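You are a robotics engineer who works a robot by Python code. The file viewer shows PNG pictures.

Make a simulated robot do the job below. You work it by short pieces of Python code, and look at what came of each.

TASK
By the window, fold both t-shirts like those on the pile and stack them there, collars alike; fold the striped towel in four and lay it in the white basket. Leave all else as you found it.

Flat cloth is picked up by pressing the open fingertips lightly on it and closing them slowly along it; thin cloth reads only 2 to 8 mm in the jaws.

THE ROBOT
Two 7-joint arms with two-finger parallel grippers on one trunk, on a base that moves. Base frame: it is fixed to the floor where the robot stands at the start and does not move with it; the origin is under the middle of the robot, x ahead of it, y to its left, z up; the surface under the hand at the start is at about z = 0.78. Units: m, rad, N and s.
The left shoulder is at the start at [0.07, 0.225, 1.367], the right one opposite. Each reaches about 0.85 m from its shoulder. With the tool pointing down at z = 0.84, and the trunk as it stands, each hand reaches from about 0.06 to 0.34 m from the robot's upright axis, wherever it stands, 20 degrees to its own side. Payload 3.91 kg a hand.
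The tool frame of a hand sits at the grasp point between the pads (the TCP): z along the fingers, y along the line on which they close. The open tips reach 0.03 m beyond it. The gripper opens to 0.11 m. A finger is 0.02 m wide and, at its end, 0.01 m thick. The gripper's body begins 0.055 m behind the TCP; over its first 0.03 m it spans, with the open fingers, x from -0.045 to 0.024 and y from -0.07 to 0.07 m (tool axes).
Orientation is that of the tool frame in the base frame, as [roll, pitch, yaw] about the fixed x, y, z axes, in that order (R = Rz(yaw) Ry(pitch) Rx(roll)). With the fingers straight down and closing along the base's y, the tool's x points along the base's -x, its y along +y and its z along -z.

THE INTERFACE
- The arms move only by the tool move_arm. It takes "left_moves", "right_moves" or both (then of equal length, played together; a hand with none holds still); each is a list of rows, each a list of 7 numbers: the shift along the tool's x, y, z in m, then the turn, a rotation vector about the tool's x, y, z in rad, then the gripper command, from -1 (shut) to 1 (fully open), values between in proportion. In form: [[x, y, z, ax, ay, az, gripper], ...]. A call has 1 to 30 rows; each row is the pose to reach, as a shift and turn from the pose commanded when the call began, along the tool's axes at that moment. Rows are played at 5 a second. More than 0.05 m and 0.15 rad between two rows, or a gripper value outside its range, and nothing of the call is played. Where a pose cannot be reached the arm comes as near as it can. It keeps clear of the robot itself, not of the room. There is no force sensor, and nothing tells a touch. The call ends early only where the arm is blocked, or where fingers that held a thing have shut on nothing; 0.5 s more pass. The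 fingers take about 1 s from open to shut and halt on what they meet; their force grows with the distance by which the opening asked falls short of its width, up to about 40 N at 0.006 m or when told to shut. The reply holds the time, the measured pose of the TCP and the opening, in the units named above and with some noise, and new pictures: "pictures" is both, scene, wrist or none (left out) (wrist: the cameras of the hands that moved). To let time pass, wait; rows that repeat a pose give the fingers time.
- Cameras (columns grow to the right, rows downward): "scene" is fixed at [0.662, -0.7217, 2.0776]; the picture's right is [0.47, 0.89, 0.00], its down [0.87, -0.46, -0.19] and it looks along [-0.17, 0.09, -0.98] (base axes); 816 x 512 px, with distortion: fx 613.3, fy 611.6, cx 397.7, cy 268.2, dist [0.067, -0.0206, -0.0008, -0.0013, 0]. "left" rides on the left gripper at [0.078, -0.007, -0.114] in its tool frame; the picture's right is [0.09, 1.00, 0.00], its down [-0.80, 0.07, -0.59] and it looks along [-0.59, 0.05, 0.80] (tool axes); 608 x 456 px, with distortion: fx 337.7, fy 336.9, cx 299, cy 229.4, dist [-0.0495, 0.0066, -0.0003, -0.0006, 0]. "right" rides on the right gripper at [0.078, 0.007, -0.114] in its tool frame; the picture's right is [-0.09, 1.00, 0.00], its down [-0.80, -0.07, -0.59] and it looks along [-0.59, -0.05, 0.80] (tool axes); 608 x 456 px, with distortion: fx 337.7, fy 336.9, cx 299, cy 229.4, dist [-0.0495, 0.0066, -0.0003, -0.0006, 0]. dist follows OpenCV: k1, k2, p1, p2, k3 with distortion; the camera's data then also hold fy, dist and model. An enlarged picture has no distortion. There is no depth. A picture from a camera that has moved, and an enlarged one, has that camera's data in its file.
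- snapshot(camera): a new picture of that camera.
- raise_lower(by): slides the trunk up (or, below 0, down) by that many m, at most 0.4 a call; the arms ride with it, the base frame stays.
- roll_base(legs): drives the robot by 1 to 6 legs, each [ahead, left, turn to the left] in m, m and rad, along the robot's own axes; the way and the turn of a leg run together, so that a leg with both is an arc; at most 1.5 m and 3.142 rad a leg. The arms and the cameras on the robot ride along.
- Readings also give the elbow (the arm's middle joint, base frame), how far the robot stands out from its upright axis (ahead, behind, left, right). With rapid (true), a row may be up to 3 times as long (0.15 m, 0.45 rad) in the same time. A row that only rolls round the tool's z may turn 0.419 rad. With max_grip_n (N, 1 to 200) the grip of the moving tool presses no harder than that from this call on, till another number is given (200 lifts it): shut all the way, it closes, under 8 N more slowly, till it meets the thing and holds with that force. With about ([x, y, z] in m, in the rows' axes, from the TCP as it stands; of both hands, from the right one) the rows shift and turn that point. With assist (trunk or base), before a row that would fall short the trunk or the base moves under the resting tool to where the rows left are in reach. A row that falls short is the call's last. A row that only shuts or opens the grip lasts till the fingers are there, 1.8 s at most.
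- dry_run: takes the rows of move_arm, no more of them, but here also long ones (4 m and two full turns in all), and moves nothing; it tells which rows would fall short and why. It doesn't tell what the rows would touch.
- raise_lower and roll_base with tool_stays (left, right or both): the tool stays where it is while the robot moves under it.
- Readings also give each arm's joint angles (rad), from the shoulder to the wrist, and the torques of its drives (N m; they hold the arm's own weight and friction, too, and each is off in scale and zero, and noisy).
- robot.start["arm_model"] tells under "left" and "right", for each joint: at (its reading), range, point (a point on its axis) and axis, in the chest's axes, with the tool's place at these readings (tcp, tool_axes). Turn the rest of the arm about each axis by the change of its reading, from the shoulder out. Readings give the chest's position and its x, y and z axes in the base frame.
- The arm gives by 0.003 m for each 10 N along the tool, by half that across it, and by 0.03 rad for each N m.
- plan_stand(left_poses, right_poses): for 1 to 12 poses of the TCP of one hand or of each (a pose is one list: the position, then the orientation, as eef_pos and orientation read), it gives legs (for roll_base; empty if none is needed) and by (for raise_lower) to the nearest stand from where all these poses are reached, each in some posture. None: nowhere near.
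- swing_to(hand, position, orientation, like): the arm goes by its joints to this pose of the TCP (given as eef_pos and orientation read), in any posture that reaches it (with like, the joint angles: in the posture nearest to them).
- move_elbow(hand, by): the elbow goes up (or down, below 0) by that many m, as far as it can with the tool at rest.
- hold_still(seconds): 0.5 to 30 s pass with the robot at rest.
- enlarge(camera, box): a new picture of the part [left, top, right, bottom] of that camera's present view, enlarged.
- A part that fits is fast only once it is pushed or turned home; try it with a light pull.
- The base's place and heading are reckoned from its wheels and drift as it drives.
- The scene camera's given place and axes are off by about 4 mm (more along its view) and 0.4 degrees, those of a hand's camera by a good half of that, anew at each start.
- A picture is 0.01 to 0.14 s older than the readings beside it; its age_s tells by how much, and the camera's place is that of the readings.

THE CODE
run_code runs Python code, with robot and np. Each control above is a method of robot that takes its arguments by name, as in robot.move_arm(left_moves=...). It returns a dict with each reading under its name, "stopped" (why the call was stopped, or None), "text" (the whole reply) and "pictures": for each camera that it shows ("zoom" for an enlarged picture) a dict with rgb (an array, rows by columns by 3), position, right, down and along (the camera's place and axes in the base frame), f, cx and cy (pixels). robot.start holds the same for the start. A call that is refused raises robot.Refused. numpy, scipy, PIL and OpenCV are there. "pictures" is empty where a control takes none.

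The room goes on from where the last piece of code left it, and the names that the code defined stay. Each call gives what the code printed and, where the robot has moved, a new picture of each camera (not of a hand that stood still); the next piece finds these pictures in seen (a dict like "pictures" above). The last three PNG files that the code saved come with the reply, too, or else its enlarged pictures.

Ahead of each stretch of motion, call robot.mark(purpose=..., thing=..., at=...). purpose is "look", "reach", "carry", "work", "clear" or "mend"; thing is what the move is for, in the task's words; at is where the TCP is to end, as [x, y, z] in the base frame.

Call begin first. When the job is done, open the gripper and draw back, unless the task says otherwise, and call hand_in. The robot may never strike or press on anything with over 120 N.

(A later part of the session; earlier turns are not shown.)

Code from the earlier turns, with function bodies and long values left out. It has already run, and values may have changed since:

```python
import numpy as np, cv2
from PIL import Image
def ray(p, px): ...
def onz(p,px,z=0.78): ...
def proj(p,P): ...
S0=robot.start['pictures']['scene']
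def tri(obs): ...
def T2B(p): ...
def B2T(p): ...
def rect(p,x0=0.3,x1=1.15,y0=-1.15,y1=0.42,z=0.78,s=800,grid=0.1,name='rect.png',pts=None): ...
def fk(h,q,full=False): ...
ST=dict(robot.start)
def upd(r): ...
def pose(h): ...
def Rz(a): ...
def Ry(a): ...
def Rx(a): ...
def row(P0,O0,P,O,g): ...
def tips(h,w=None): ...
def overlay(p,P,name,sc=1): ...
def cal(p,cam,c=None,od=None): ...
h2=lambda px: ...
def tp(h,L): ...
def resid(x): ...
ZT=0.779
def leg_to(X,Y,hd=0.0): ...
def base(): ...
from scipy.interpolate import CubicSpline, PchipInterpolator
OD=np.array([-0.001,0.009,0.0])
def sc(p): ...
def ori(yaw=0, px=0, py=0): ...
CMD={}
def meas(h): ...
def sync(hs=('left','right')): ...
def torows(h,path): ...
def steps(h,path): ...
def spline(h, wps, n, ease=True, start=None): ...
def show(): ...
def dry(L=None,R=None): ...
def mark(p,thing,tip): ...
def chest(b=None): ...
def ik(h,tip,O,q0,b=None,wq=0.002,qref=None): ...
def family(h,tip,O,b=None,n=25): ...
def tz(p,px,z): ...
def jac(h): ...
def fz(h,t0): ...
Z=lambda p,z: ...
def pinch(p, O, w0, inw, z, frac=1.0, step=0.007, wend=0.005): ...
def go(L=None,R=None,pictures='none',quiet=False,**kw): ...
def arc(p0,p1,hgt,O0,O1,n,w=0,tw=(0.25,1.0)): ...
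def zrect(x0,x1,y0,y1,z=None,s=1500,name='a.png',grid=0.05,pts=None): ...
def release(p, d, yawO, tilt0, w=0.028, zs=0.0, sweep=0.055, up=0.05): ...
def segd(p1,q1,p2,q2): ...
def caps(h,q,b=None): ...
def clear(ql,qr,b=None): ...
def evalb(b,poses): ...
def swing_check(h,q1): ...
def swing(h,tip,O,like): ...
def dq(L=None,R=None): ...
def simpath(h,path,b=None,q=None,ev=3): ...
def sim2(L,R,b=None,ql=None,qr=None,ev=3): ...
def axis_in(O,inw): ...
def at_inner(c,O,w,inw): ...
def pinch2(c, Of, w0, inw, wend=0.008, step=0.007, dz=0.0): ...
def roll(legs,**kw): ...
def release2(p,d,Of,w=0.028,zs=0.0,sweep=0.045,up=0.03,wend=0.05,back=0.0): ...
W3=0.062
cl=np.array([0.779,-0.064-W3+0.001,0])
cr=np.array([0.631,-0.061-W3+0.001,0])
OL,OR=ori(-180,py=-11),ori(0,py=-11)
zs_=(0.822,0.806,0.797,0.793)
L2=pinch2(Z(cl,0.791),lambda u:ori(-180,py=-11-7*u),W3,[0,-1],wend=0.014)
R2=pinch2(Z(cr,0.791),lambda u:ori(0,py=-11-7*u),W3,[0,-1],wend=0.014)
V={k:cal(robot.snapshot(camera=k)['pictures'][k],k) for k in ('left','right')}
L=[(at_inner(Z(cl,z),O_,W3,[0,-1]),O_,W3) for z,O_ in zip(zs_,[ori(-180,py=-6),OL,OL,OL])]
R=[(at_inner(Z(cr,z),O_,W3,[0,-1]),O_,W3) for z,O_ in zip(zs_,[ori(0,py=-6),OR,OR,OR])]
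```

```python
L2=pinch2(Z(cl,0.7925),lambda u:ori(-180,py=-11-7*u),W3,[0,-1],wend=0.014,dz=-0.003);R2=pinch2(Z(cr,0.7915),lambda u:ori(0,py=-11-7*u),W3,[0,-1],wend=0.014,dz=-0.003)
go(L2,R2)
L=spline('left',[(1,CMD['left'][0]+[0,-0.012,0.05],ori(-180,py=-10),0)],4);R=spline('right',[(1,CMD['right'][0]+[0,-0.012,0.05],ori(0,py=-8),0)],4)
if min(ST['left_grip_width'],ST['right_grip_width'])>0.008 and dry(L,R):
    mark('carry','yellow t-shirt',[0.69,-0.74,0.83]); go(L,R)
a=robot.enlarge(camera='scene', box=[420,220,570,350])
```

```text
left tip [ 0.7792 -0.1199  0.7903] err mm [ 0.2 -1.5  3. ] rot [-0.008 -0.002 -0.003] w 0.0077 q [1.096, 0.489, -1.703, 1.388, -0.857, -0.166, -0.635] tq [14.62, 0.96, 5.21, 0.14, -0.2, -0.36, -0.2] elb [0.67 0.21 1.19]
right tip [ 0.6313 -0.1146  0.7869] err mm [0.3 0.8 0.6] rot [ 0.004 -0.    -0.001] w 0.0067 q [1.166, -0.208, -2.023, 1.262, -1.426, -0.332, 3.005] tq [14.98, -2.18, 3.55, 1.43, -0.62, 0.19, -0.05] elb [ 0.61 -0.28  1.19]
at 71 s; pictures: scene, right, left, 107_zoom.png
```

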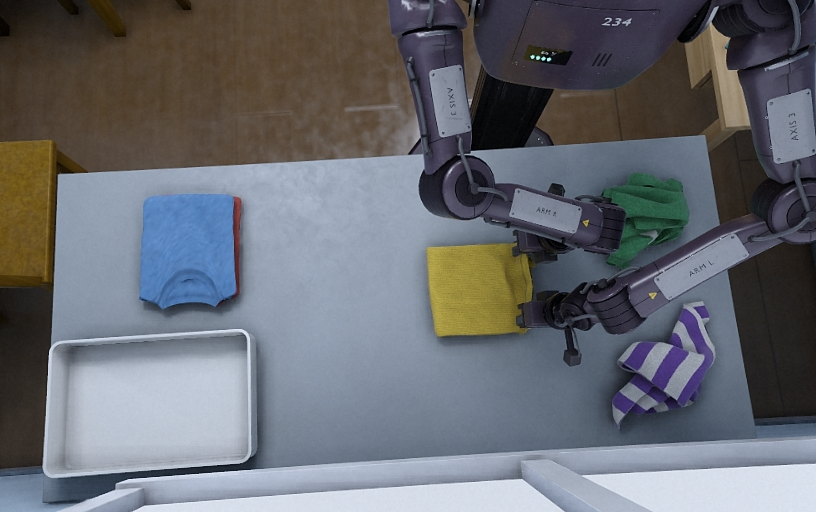

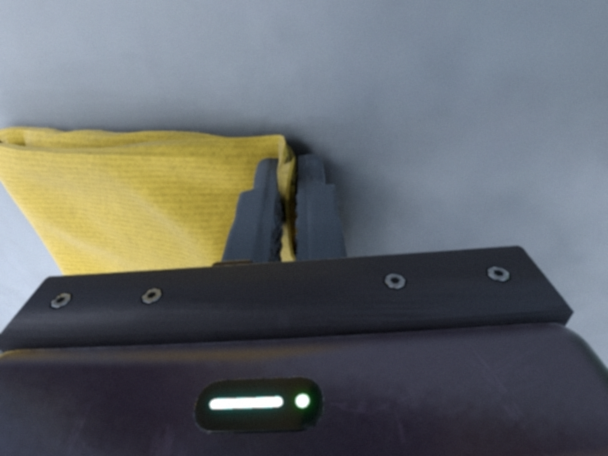

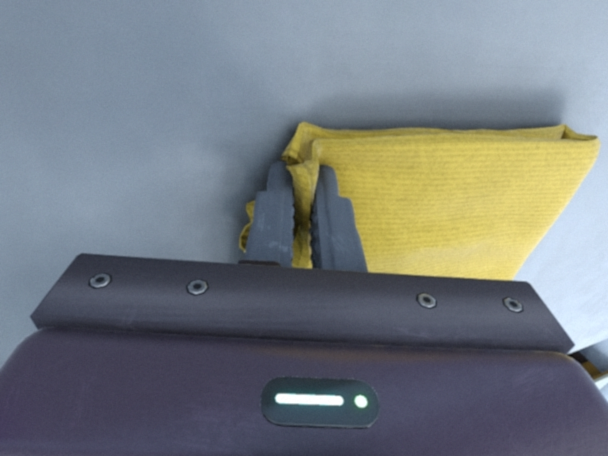

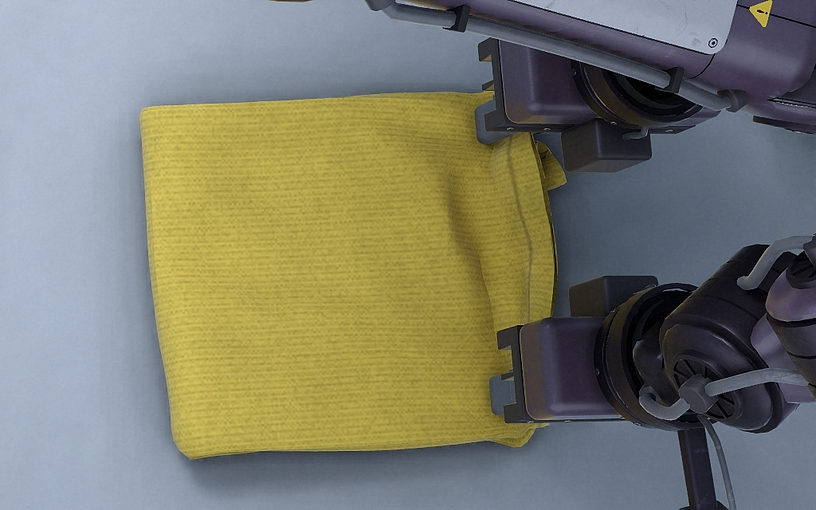

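```python
if dry(L,R):
    mark('carry','yellow t-shirt',[0.69,-0.74,0.83]); go(L,R)
a=robot.enlarge(camera='scene', box=[420,220,570,350])
b=robot.enlarge(camera='left', box=[180,70,420,270]);c=robot.enlarge(camera='right', box=[170,70,410,270])
```

```text
left 4 max step [0.016 0.041]
right 4 max step [0.016 0.051]
every row is in reach
left tip [ 0.7788 -0.1301  0.8376] err mm [-0.2  0.2  0.2] rot [-0.002  0.003 -0.005] w 0.0073 q [1.206, 0.393, -1.676, 1.412, -1.105, -0.218, -0.464] tq [17.63, -1.15, 8.22, 0.97, 0.44, -0.03, -0.17] elb [0.68 0.18 1.21]
right tip [ 0.6307 -0.1276  0.8361] err mm [-0.3 -0.3 -0.2] rot [-0.002 -0.003  0.001] w 0.0065 q [1.246, 0.049, -1.883, 1.609, -1.401, -0.365, 3.021] tq [17.71, -1.66, 4.87, 2.52, -0.34, 0.23, 0.01] elb [ 0.62 -0.36  1.22]
at 72 s; pictures: scene, right, left, 111_zoom.png, 112_zoom.png, 113_zoom.png
```

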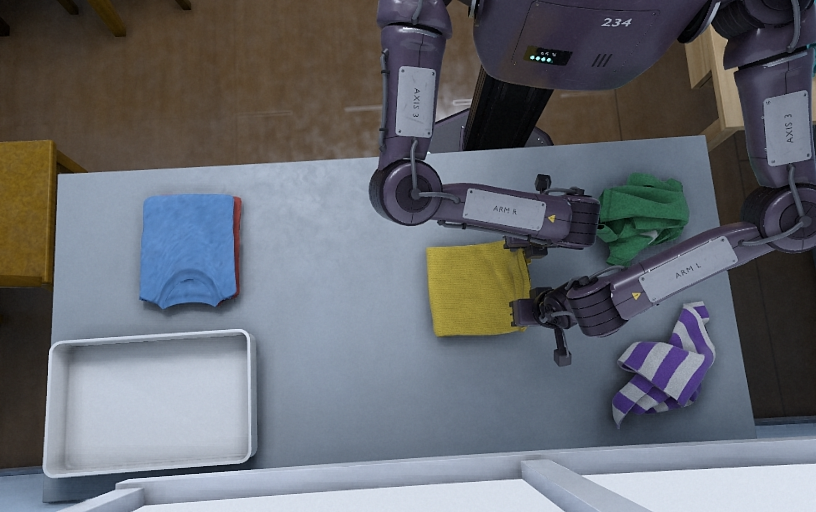

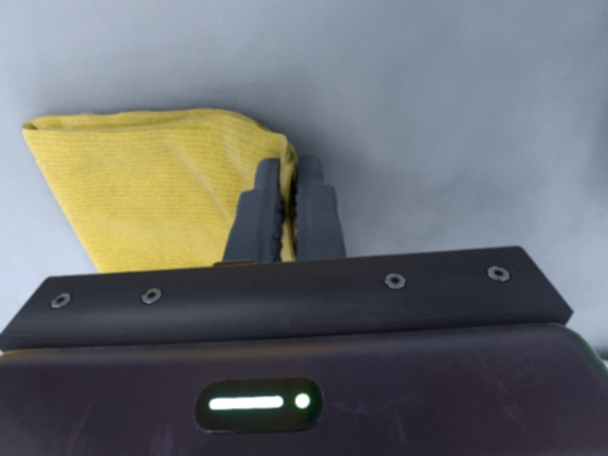

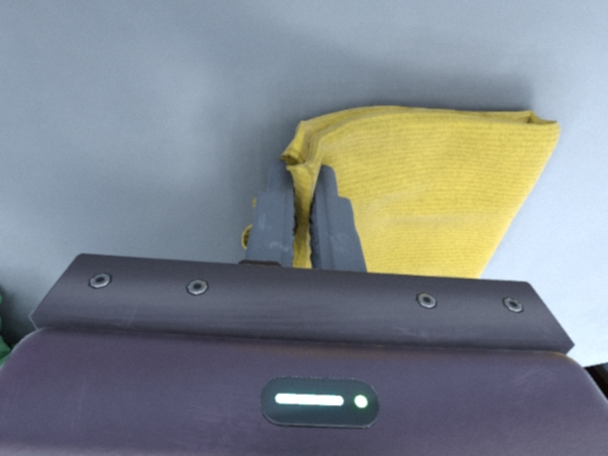

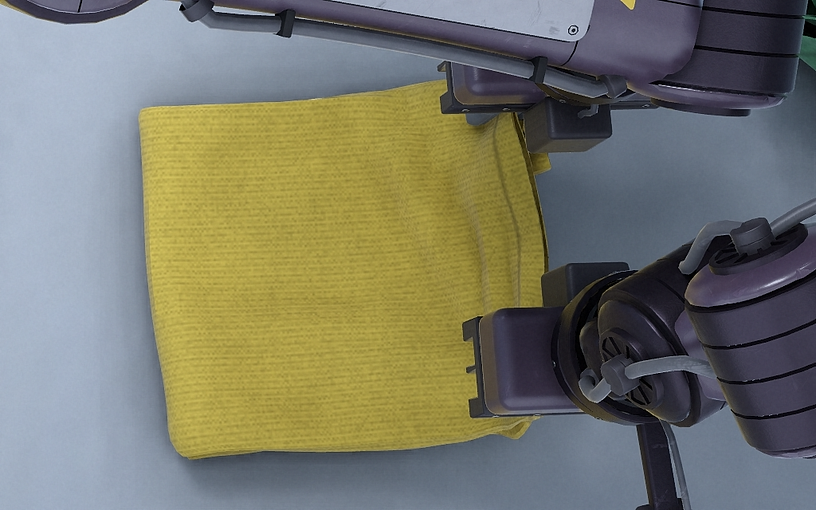

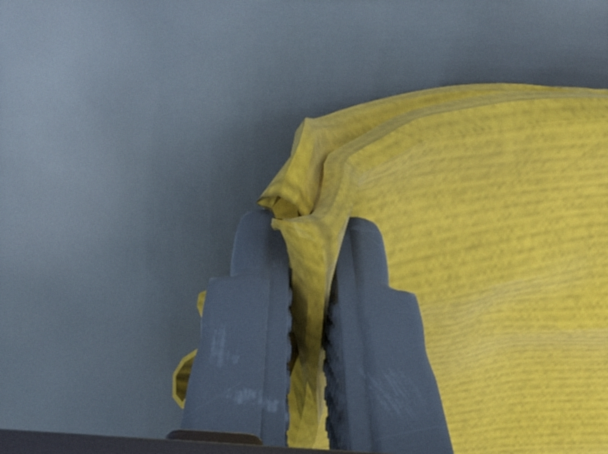

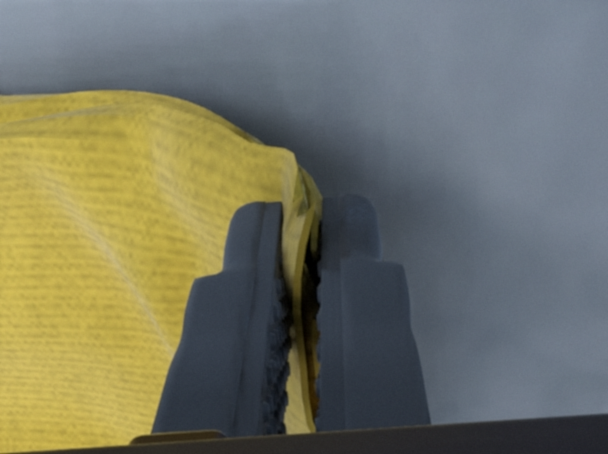

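```python
HS=0.074
def pair(c,a,hs=HS,tilt=0,lean=0):
    # c: midpoint of the tips; a: heading of the pair (0: left hand at +Y); tilt>0: fingers point ahead; lean>0: fingers point inward
    Rr=Rz(a); e=Rr@np.array([0,hs,0]); c=np.array(c,float)
    return (c+e,Rr@ori(-90,px=tilt,py=-lean),0),(c-e,Rr@ori(90,px=tilt,py=lean),0)
def pairpath(keys,n,ease=True):
    # keys: rows of u, X, Y, z, heading, tilt, lean [,hs]
    K=np.array(keys,float); f=PchipInterpolator(K[:,0],K[:,1:]); k=np.arange(1,n+1)/n
    if ease: k=0.6*k+0.4*(0.5-0.5*np.cos(np.pi*k))
    L=[];R=[]
    for u in np.clip(k,0,1):
        v=f(u); l,r_=pair(v[:3],v[3],v[6] if len(v)>6 else HS,v[4],v[5]); L.append(l);R.append(r_)
    return L,R
mid=(CMD['left'][0]+CMD['right'][0])/2; print(mid, base())
L1,R1=pairpath([[0,*mid,-90,9,0],[0.5,0.70,-0.165,0.885,-90,4,3],[1,0.69,-0.19,0.92,-85,0,6]],6)
print(dq(L1,R1)); ql,qr=sim2(L1,R1)
b2=base()+[0,0,0,0.12]
L2,R2=pairpath([[0,0.69,-0.19,1.04,-85,0,6],[1,0.60,-0.13,1.04,-9,0,6]],12)
ql,qr=sim2(L2,R2,b2,ql,qr)
b3=np.array([0.19,-0.816,0,b2[3]])
L3,R3=pairpath([[0,0.49,-0.816,1.04,0,0,6],[0.2,0.47,-0.816,1.0,0,0,5],[1,0.655,-0.816,0.83,0,-25,0]],12)
ql,qr=sim2(L3,R3,b3,ql,qr,ev=2)
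```

```text
[ 0.705  -0.1288  0.8368] [ 0.3019 -0.0822 -9.0317  1.3172]
every row is in reach
[ 1.23  0.31 -1.67  1.35 -1.18 -0.2  -0.43] e0.000 [ 1.22  0.13 -1.81  1.67 -1.46 -0.41  3.  ] e0.000 clr 0.041
[ 1.33  0.13 -1.64  1.21 -1.38 -0.1  -0.32] e0.000 [ 1.28  0.38 -1.72  1.98 -1.47 -0.43  3.  ] e0.001 clr 0.067
[ 1.36  0.07 -1.62  1.17 -1.46 -0.07 -0.23] e0.000 [ 1.3   0.51 -1.7   2.12 -1.44 -0.44  2.92] e0.000 clr 0.084
[ 1.35  0.12 -1.6   1.24 -1.46 -0.08 -0.14] e0.000 [ 1.3   0.53 -1.71  2.14 -1.43 -0.44  2.85] e0.000 clr 0.085
[ 1.29  0.3  -1.56  1.52 -1.46 -0.16  0.27] e0.000 [ 1.31  0.6  -1.73  2.2  -1.38 -0.44  2.5 ] e0.000 clr 0.090
[ 1.22  0.49 -1.52  1.83 -1.46 -0.25  0.78] e0.000 [ 1.33  0.65 -1.75  2.23 -1.32 -0.4   2.06] e0.000 clr 0.074
[ 1.16  0.61 -1.52  2.08 -1.47 -0.35  1.25] e0.000 [ 1.35  0.65 -1.77  2.22 -1.29 -0.35  1.68] e0.000 clr 0.066
[ 1.14  0.65 -1.54  2.18 -1.47 -0.4   1.48] e0.000 [ 1.36  0.64 -1.78  2.2  -1.29 -0.32  1.52] e0.000 clr 0.064
[ 1.11  0.65 -1.57  2.18 -1.45 -0.45  1.48] e0.000 [ 1.33  0.62 -1.8   2.2  -1.27 -0.37  1.53] e0.000 clr 0.062
[ 1.06  0.63 -1.62  2.14 -1.39 -0.53  1.44] e0.000 [ 1.27  0.6  -1.86  2.16 -1.22 -0.45  1.49] e0.000 clr 0.056
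[ 1.01  0.6  -1.66  1.99 -1.3  -0.54  1.31] e0.000 [ 1.22  0.56 -1.89  2.01 -1.15 -0.44  1.38] e0.000 clr 0.049
[ 0.99  0.52 -1.67  1.71 -1.25 -0.41  1.13] e0.000 [ 1.18  0.48 -1.9   1.73 -1.11 -0.29  1.22] e0.000 clr 0.042
[ 1.01  0.33 -1.68  1.24 -1.26 -0.19  0.89] e0.000 [ 1.15  0.29 -1.92  1.28 -1.13 -0.03  1.  ] e0.000 clr 0.037
[ 1.1  -0.15 -2.27  0.45 -1.13  0.56  0.76] e0.000 [ 1.14 -0.13 -2.37  0.54 -1.03  0.63  0.87] e0.000 clr -0.001
[ 1.07 -0.22 -2.57  0.33 -0.97  0.85  0.89] e0.022 [ 1.07 -0.22 -2.57  0.33 -0.97  0.85  0.89] e0.022 clr -0.001
at 72 s; pictures: scene
```

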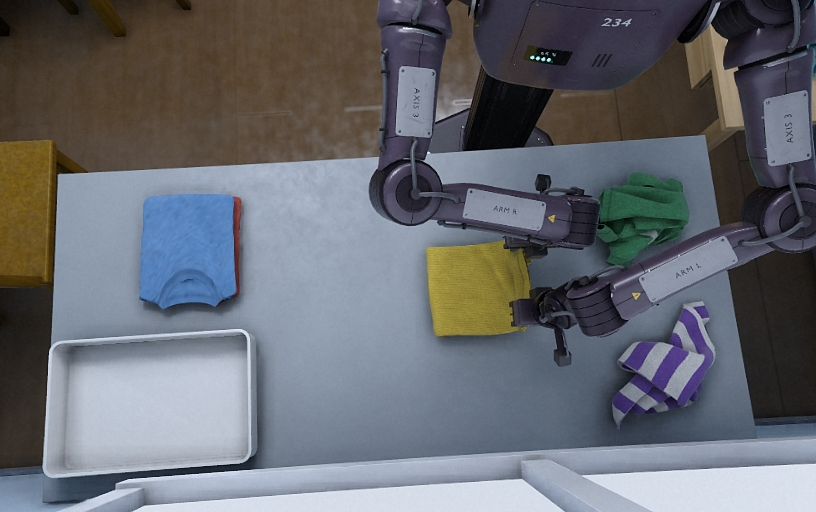

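```python
def lift(by,**kw):
    r=upd(robot.raise_lower(by=float(by),**kw)); print('stopped',r['stopped'],'base',base()); sync(); return r
L1,R1=pairpath([[0,*mid,-90,9,0],[0.5,0.698,-0.165,0.895,-87,4,4],[1,0.68,-0.185,0.955,-78,0,8]],7)
mark('carry','yellow t-shirt',[0.66,-0.74,0.83])
if dry(L1,R1):
    go(L1,R1,quiet=True); lift(0.08)
    m2=(CMD['left'][0]+CMD['right'][0])/2
    L2,R2=pairpath([[0,*m2,-78,0,8],[1,0.585,-0.127,1.035,-9,0,7]],12)
    if dry(L2,R2): go(L2,R2)
a=robot.enlarge(camera='scene', box=[420,130,640,350])
```

```text
left 7 max step [0.022 0.058]
right 7 max step [0.024 0.058]
every row is in reach
stopped None base [ 0.3019 -0.0822 -9.0317  1.3961]
left 12 max step [0.021 0.123]
right 12 max step [0.005 0.123]
every row is in reach
left tip [ 0.5962 -0.0541  1.0348] err mm [-0.3 -0.2 -0.2] rot [-0.002 -0.    -0.002] w 0.0067 q [1.539, 0.646, -1.841, 2.342, -1.251, -0.234, 1.649] tq [11.68, -0.83, 6.74, 0.71, 0.11, -0.07, -0.02] elb [0.68 0.25 1.38]
right tip [ 0.5727 -0.1991  1.0351] err mm [-0.8  0.9  0.1] rot [ 0.005 -0.002 -0.001] w 0.0063 q [1.669, 0.586, -1.967, 2.346, -1.138, -0.199, 1.689] tq [15.22, 0.26, 4.18, 1.3, 0.14, 0.03, -0.12] elb [ 0.57 -0.51  1.42]
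at 80 s; pictures: scene, right, left, 122_zoom.png
```

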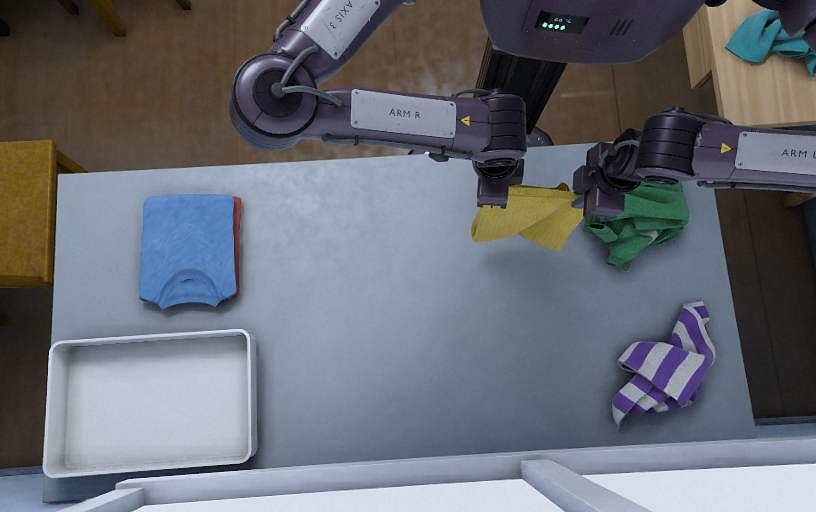

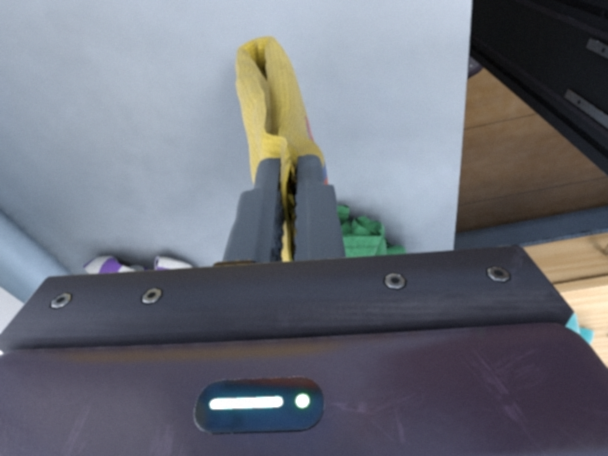

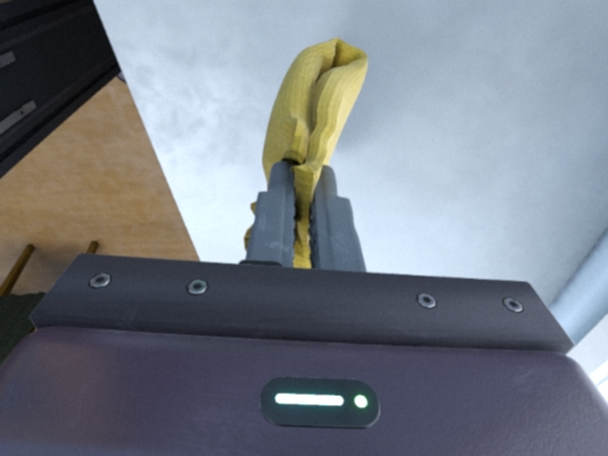

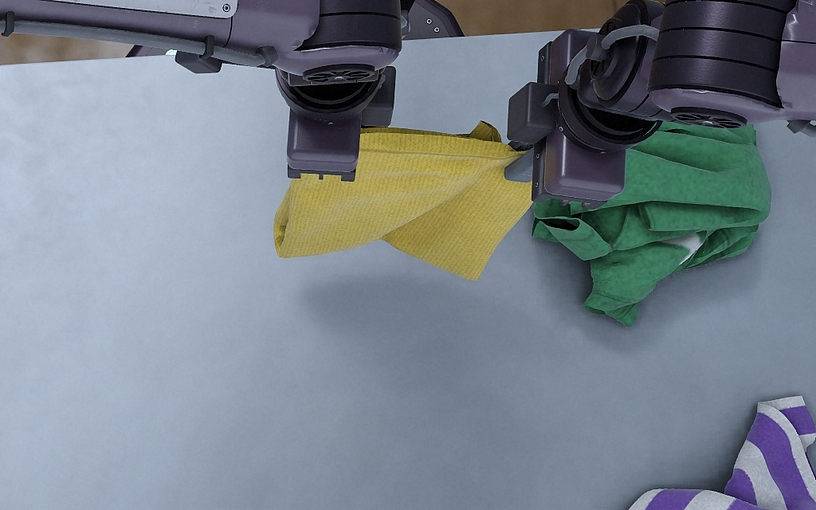

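```python
V={k:cal(v,k) for k,v in seen.items() if k!='scene'}; Zs_=sc(a['pictures']['zoom'])
zb=[]
for o in ([(Zs_,(283,258)),(V['right'],(262,39))],[(Zs_,(477,280)),(V['left'],(338,40))]):
    X,res=tri(o); print(B2T(X),res); zb.append(X[2])
if min(zb)>0.822:
    roll([leg_to(0.22,-0.765,0)])
```

```text
[ 0.6014 -0.2044  0.7924] [array([ 0.5, -0.2]), array([-0.3, -0.5])]
[ 0.6355 -0.0418  0.8329] [array([-4.5, -6.9]), array([ 7.3, -4.7])]
at 80 s; pictures: none, as the robot has not moved
```

```python
roll([leg_to(0.22,-0.765,0)])
a=robot.enlarge(camera='scene', box=[60,130,340,350])
```

```text
stopped None base [ 0.2225 -0.7505  0.4221  1.3976]
left tip [ 0.5063 -0.674   1.0354] err mm [0. 0. 0.] rot [0. 0. 0.] w 0.0067 q [1.541, 0.649, -1.841, 2.344, -1.251, -0.232, 1.648] tq [12.26, 0.15, 6.54, 0.7, 0.14, -0.07, -0.08] elb [ 0.54 -0.36  1.38]
right tip [ 0.5069 -0.8217  1.0351] err mm [0. 0. 0.] rot [0. 0. 0.] w 0.0063 q [1.669, 0.586, -1.967, 2.346, -1.138, -0.199, 1.691] tq [14.94, -0.16, 4.22, 1.02, 0.16, 0.04, -0.07] elb [ 0.55 -1.12  1.42]
at 85 s; pictures: scene, right, left, 125_zoom.png
```

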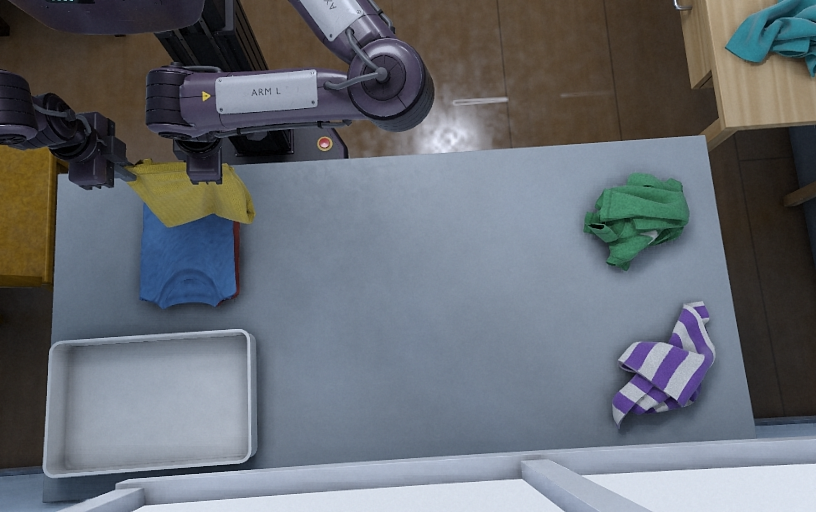

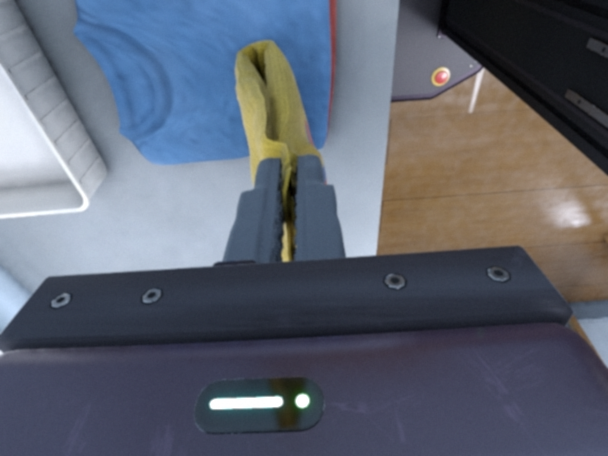

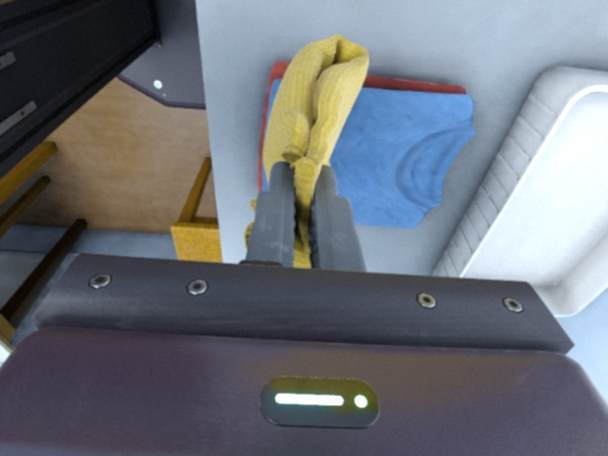

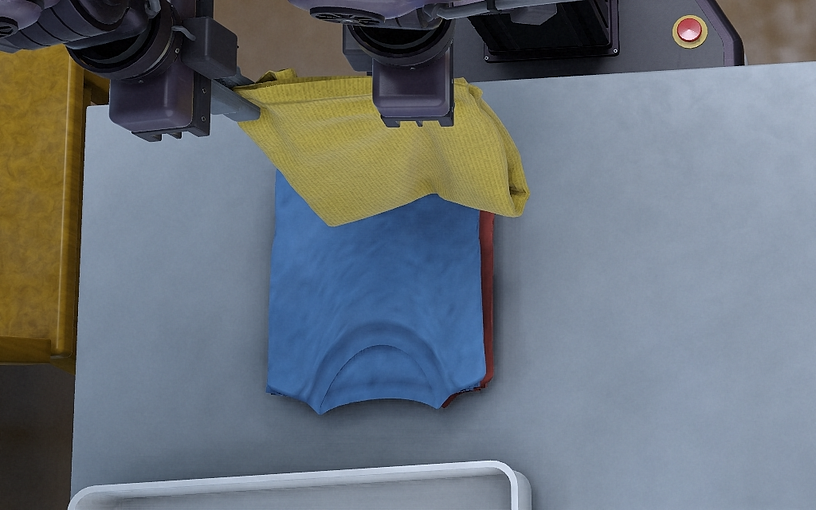

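```python
V={k:cal(v,k) for k,v in seen.items() if k!='scene'}; Zs_=sc(a['pictures']['zoom'])
for nm,l,r_,s_ in (('tip+',(476,128),(122,132),(443,408)),('tip-',(441,204),(75,33),(320,415))):
    X,res=tri([(V['left'],l),(V['right'],r_)]); print(nm,B2T(X),res,'z=.812: L',tz(V['left'],l,0.812)[0],'R',tz(V['right'],r_,0.812)[0],'S',tz(Zs_,s_,0.812)[0])
print('edge L',tz(V['left'],[(195,0),(221,258)],ZT),'R',tz(V['right'],[(399,0),(377,252)],ZT))
print('blue L',tz(V['left'],[(473,97),(417,227),(365,87),(275,78)],0.808),'R',tz(V['right'],[(150,162),(322,147),(331,20)],0.808))
P_=sc(S0); print('scene blue',tz(P_,[(146,197),(233,196),(140,299),(236,292)],0.808))
for o in ([(Zs_,(333,226)),(V['right'],(262,39))],[(Zs_,(520,215)),(V['left'],(362,50))]):
    X,res=tri(o); print(B2T(X),res)
print(tz(Zs_,[(333,226),(437,194),(520,215)],0.842))
```

```text
tip+ [ 0.7157 -0.737   0.803 ] [array([-1.5, -0.5]), array([-1.5,  0.5])] z=.812: L [ 0.7123 -0.7334  0.812 ] R [ 0.7082 -0.7417  0.812 ] S [ 0.7103 -0.7536  0.812 ]
tip- [ 0.7124 -0.8453  0.8117] [array([-1.8, -0.7]), array([-2.8,  0.7])] z=.812: L [ 0.7153 -0.846   0.812 ] R [ 0.7092 -0.8456  0.812 ] S [ 0.7097 -0.8642  0.812 ]
edge L [[ 0.3987 -0.647   0.779 ]
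 [ 0.4028 -1.0296  0.779 ]] R [[ 0.3984 -0.8391  0.779 ]
 [ 0.392  -0.4697  0.779 ]]
blue L [[ 0.6952 -0.7009  0.808 ]
 [ 0.6994 -0.895   0.808 ]
 [ 0.5766 -0.704   0.808 ]
 [ 0.482  -0.7047  0.808 ]] R [[ 0.6934 -0.6972  0.808 ]
 [ 0.481  -0.6983  0.808 ]
 [ 0.4679 -0.8325  0.808 ]]
scene blue [[ 0.4635 -0.9033  0.808 ]
 [ 0.4719 -0.7193  0.808 ]
 [ 0.6842 -0.9129  0.808 ]
 [ 0.682  -0.7161  0.808 ]]
[ 0.5376 -0.836   0.848 ] [array([ 5. , -8.3]), array([-9.3, -5.2])]
[ 0.5531 -0.6596  0.8722] [array([8.6, 0.4]), array([-2.1,  9.8])]
[[ 0.5433 -0.8427  0.842 ]
 [ 0.5193 -0.7488  0.842 ]
 [ 0.5437 -0.6742  0.842 ]]
at 85 s; pictures: none, as the robot has not moved
```

```python
OD[:2]+=[0.001,0.017]
m2=(CMD['left'][0]+CMD['right'][0])/2
L,R=pairpath([[0,*m2,0.4,0,7],[0.55,0.443,-0.797,1.028,0,-10,6],[0.8,0.440,-0.799,1.008,0,-13,5],[1,0.462,-0.799,0.992,0,-15,5]],10)
if dry(L,R): go(L,R)
a=robot.enlarge(camera='scene', box=[60,130,340,350])
```

```text
left 10 max step [0.018 0.036]
right 10 max step [0.018 0.036]
every row is in reach
left tip [ 0.4629 -0.7232  0.9918] err mm [ 0.9  1.8 -0.2] rot [-0.002  0.003  0.004] w 0.0067 q [1.463, 0.393, -1.916, 2.108, -1.164, -0.033, 1.681] tq [13.38, -0.52, 7.01, 1.39, 0.02, 0.15, -0.08] elb [ 0.57 -0.43  1.36]
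right tip [ 0.4624 -0.8704  0.9918] err mm [ 0.4  2.6 -0.2] rot [-0.     0.003 -0.001] w 0.006 q [1.581, 0.721, -2.084, 2.269, -1.1, -0.045, 1.489] tq [15.01, 0.62, 4.04, 2.69, -0.03, 0.23, -0.03] elb [ 0.53 -1.16  1.39]
at 89 s; pictures: scene, right, left, 129_zoom.png
```

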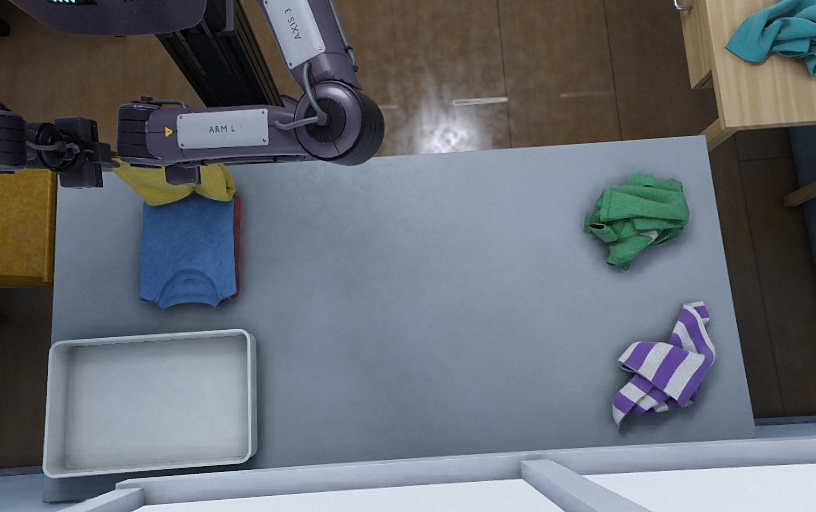

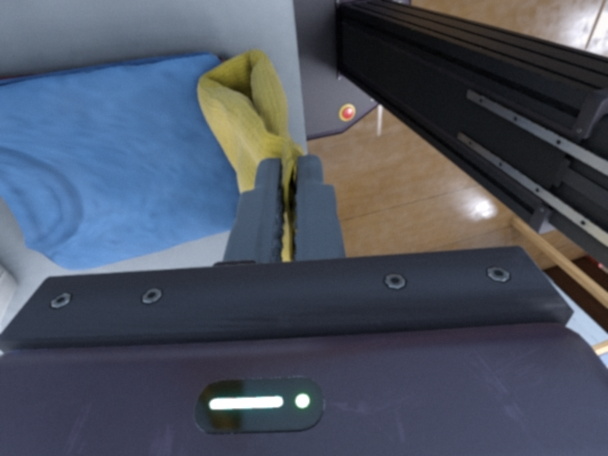

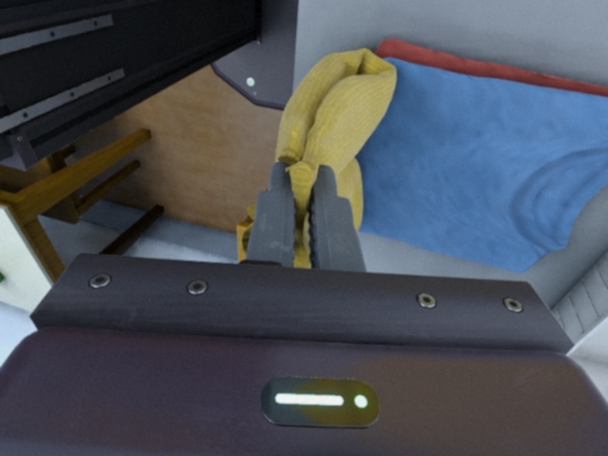

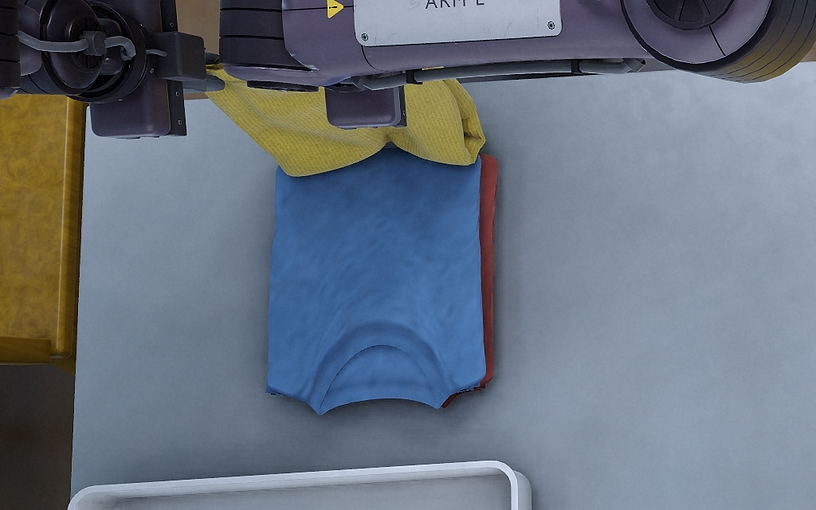

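```python
m2=(CMD['left'][0]+CMD['right'][0])/2
L,R=pairpath([[0,*m2,0,-15,5],[0.35,0.535,-0.799,0.965,0,-19,4],[0.7,0.603,-0.799,0.912,0,-23,3],[1,0.642,-0.799,0.858,0,-26,2]],11)
if dry(L,R): go(L,R)
a=robot.enlarge(camera='scene', box=[60,130,340,350])
```

```text
left 11 max step [0.029 0.023]
right 11 max step [0.029 0.023]
every row is in reach
left tip [ 0.6426 -0.7238  0.8584] err mm [0.6 1.2 0.4] rot [-0.004 -0.003  0.006] w 0.0065 q [1.251, -0.096, -2.183, 0.754, -1.173, 0.557, 0.927] tq [18.8, -2.01, 4.7, -1.97, -0.63, 0.16, -0.11] elb [ 0.57 -0.57  1.29]
right tip [ 0.6426 -0.8719  0.8583] err mm [0.6 1.1 0.3] rot [-0.    -0.003  0.002] w 0.006 q [1.328, 0.18, -2.222, 1.016, -1.1, 0.508, 0.901] tq [23.06, 0.34, 3.12, -1.21, -0.48, 0.26, -0.09] elb [ 0.58 -1.01  1.32]
at 93 s; pictures: scene, right, left, 133_zoom.png
```

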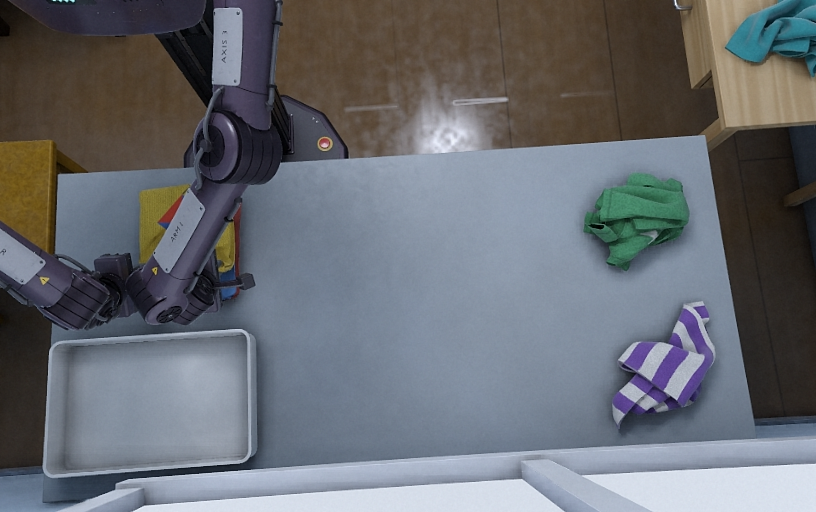

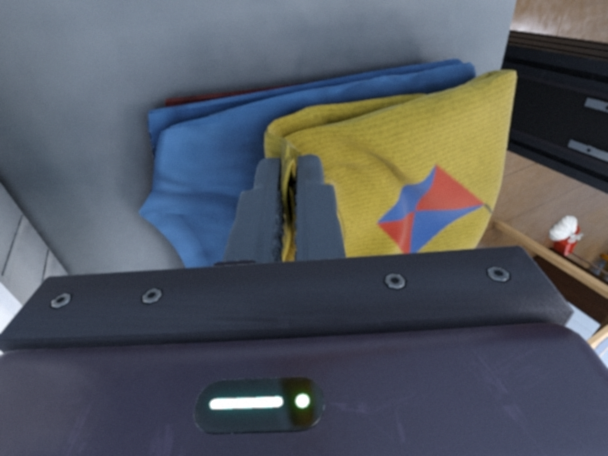

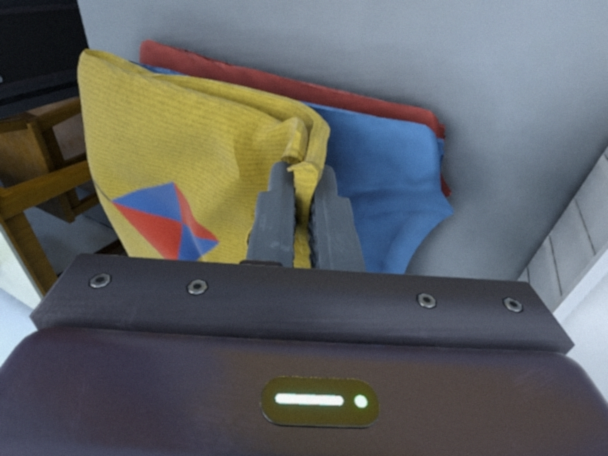

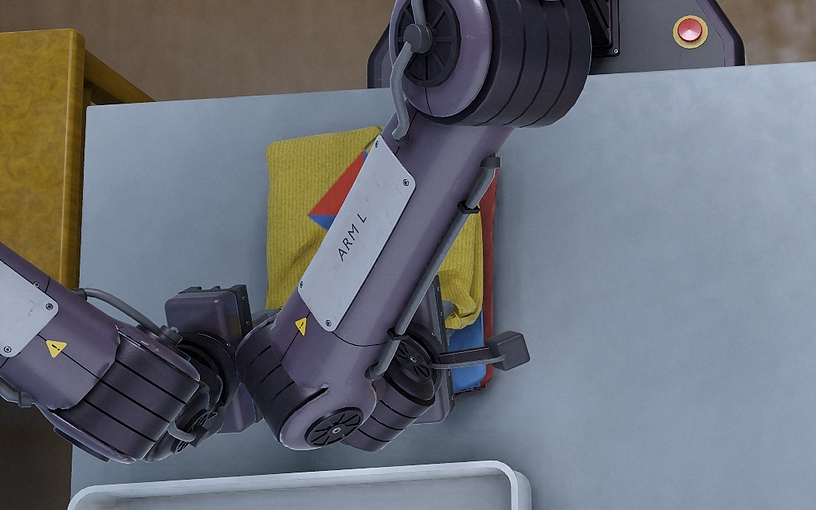

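```python
V={k:cal(v,k) for k,v in seen.items() if k!='scene'}; Zs_=sc(a['pictures']['zoom'])
X,res=tri([(Zs_,(267,143)),(V['right'],(516,71))]); print(B2T(X),res)
print('yellow L',tz(V['left'],[(80,52),(200,82),(300,103)],0.82),'R',tz(V['right'],[(516,71),(400,96),(290,115)],0.82))
print('blue L',tz(V['left'],[(140,65),(432,128),(452,210)],0.808),'R',tz(V['right'],[(473,66),(162,130),(140,212)],0.808))
print('scene yellow',tz(Zs_,[(267,143),(378,127),(268,300),(480,300)],0.822))
```

```text
[ 0.4629 -0.8854  0.8386] [array([2.5, 1.7]), array([ 3.8, -2.9])]
yellow L [[ 0.4489 -0.7036  0.82  ]
 [ 0.5545 -0.7038  0.82  ]
 [ 0.6211 -0.7012  0.82  ]] R [[ 0.4376 -0.8759  0.82  ]
 [ 0.5474 -0.8794  0.82  ]
 [ 0.623  -0.885   0.82  ]]
blue L [[ 0.4927 -0.7069  0.808 ]
 [ 0.6896 -0.7005  0.808 ]
 [ 0.7147 -0.7416  0.808 ]] R [[ 0.471  -0.8826  0.808 ]
 [ 0.6886 -0.89    0.808 ]
 [ 0.7145 -0.849   0.808 ]]
scene yellow [[ 0.4553 -0.8947  0.822 ]
 [ 0.4463 -0.792   0.822 ]
 [ 0.6042 -0.8915  0.822 ]
 [ 0.6163 -0.6995  0.822 ]]
at 93 s; pictures: none, as the robot has not moved
```

```python
m2=(CMD['left'][0]+CMD['right'][0])/2
L,R=pairpath([[0,*m2,0,-26,2],[1,0.663,-0.799,0.857,0,-24,2]],3)
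if dry(L,R):
    go(L,R,quiet=True); lift(-0.022); show()
    L=release2(CMD['left'][0],[1,0],lambda k:ori(-90,px=-24*k,py=-2),w=0.032,zs=-0.002,sweep=0.048,up=0.06,wend=0.04)
    R=release2(CMD['right'][0],[1,0],lambda k:ori(90,px=-24*k,py=2),w=0.032,zs=-0.002,sweep=0.048,up=0.06,wend=0.04)
    if dry(L,R):
        mark('clear','yellow t-shirt',L[-1][0]); go(L,R)
a=robot.enlarge(camera='scene', box=[60,130,340,350])
```

```text
left 3 max step [0.008 0.014]
right 3 max step [0.008 0.014]
every row is in reach
stopped None base [ 0.2227 -0.75    0.4221  1.3755]
left tip [ 0.6641 -0.7235  0.8378] err mm [0. 0. 0.] rot [0. 0. 0.] w 0.0067 q [1.265, -0.143, -2.258, 0.681, -1.134, 0.623, 0.922] tq [15.6, -2.36, 2.59, -2.35, -0.66, 0.02, -0.17] elb [ 0.57 -0.58  1.27]
right tip [ 0.6656 -0.8718  0.8373] err mm [0. 0. 0.] rot [0. 0. 0.] w 0.0063 q [1.314, 0.148, -2.203, 0.916, -1.127, 0.511, 0.846] tq [19.65, -0.21, 2.09, -1.37, -0.49, 0.25, -0.12] elb [ 0.58 -1.    1.29]
left 9 max step [0.03  0.084]
right 9 max step [0.03  0.084]
every row is in reach
left tip [ 0.7239 -0.7225  0.8925] err mm [-0.2  1.  -3.2] rot [-0.002  0.006  0.   ] w 0.0398 q [1.442, 0.136, -2.051, 1.227, -1.028, 0.054, 1.127] tq [18.4, -1.56, 6.94, -1.02, 0.11, -0.09, -0.13] elb [ 0.59 -0.5   1.33]
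right tip [ 0.7242 -0.872   0.8929] err mm [-1.3 -0.2 -2.4] rot [-0.002  0.004  0.002] w 0.0403 q [1.484, 0.407, -2.091, 1.401, -0.983, 0.024, 1.023] tq [22.14, 0.07, 4.56, -0.18, 0.03, 0.0, -0.02] elb [ 0.57 -1.08  1.34]
at 99 s; pictures: scene, right, left, 140_zoom.png
```

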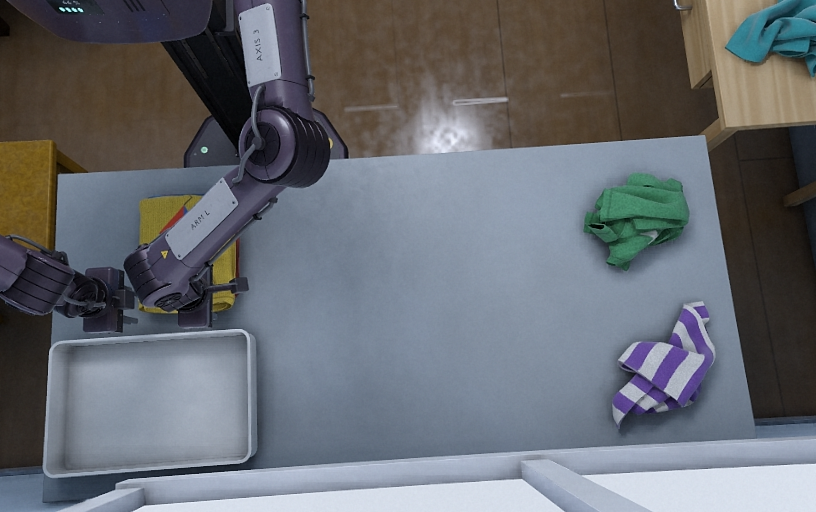

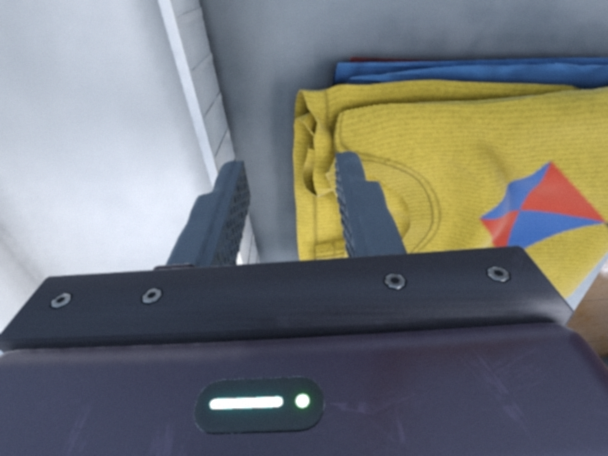

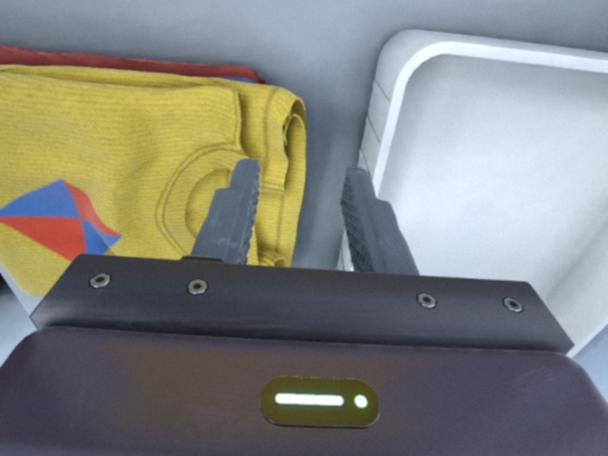

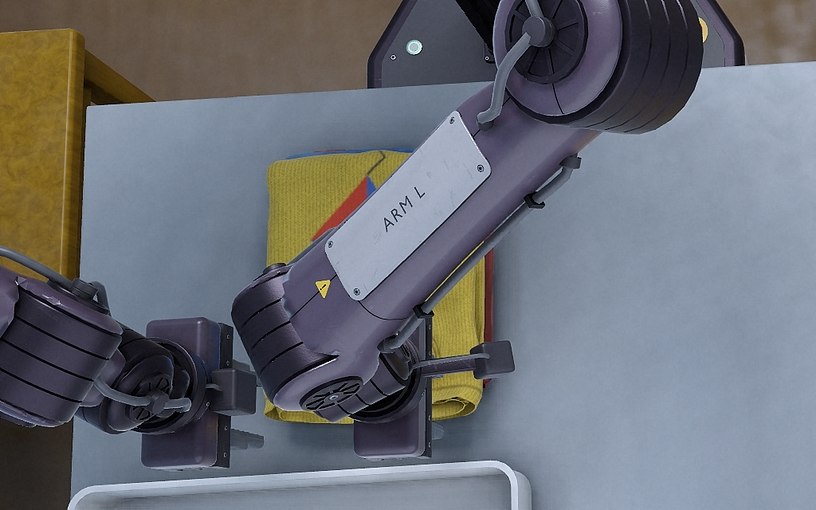

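```python
b=robot.enlarge(camera='left', box=[130,60,370,270]);c=robot.enlarge(camera='right', box=[250,50,490,265])
V={k:cal(v,k) for k,v in seen.items() if k!='scene'}
A=rect(V['left'],0.42,0.80,-0.95,-0.65,z=0.826,s=1500,grid=0.05);B=rect(V['right'],0.42,0.80,-0.95,-0.65,z=0.826,s=1500,grid=0.05)
C=rect(sc(a['pictures']['zoom']),0.42,0.80,-0.95,-0.65,z=0.826,s=1500,grid=0.05)
Image.fromarray(np.hstack([np.array(B),np.array(A),np.array(C)])).save('rect.png')
Image.fromarray(np.hstack([cv2.resize(b['pictures']['zoom']['rgb'],(800,600)),cv2.resize(c['pictures']['zoom']['rgb'],(800,600))])).save('b.png')
```

```text
at 99 s; pictures: rect.png, b.png
```

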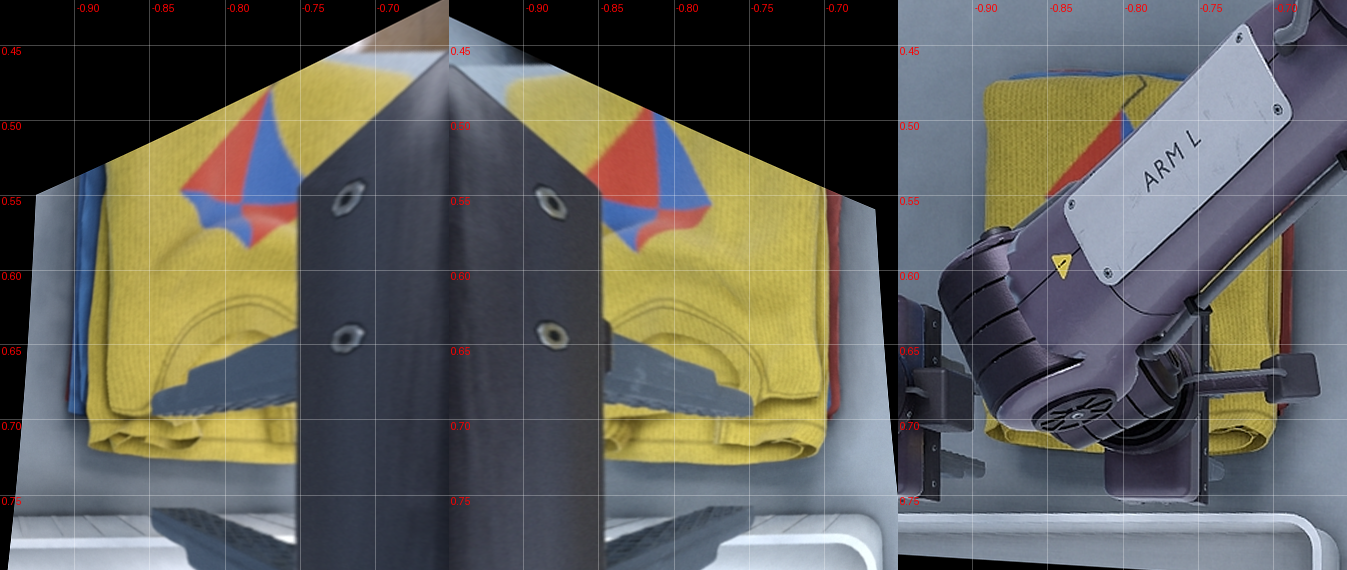

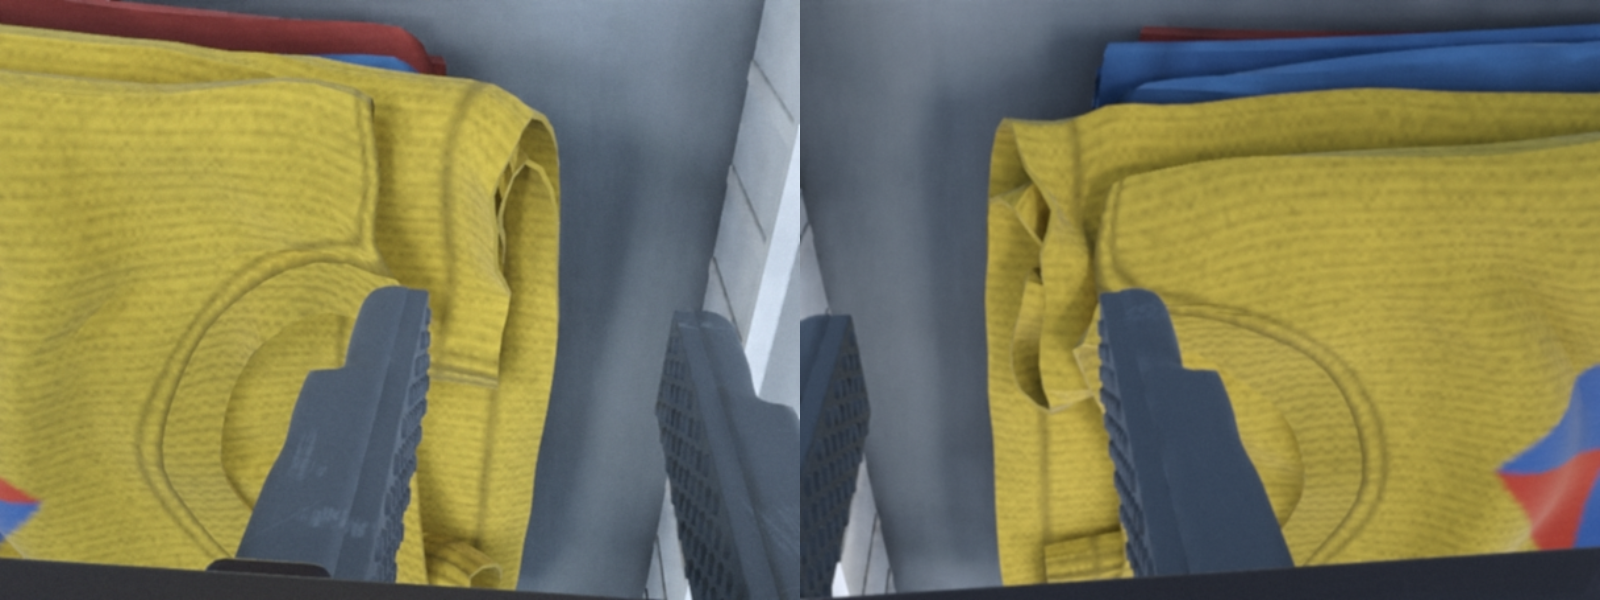

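```python
def big(cam,box,name,sc_=1.6,gamma=0.85):
    p=robot.enlarge(camera=cam,box=box)['pictures']['zoom']
    im=(255*(p['rgb']/255.)**gamma).astype(np.uint8)
    Image.fromarray(im).resize((int(im.shape[1]*sc_),int(im.shape[0]*sc_)),Image.LANCZOS).save(name); return p
G1=big('scene',[572,165,708,280],'a.png',2)
G2=big('scene',[575,185,675,250],'b.png',2)
```

```text
at 99 s; pictures: a.png, b.png
```

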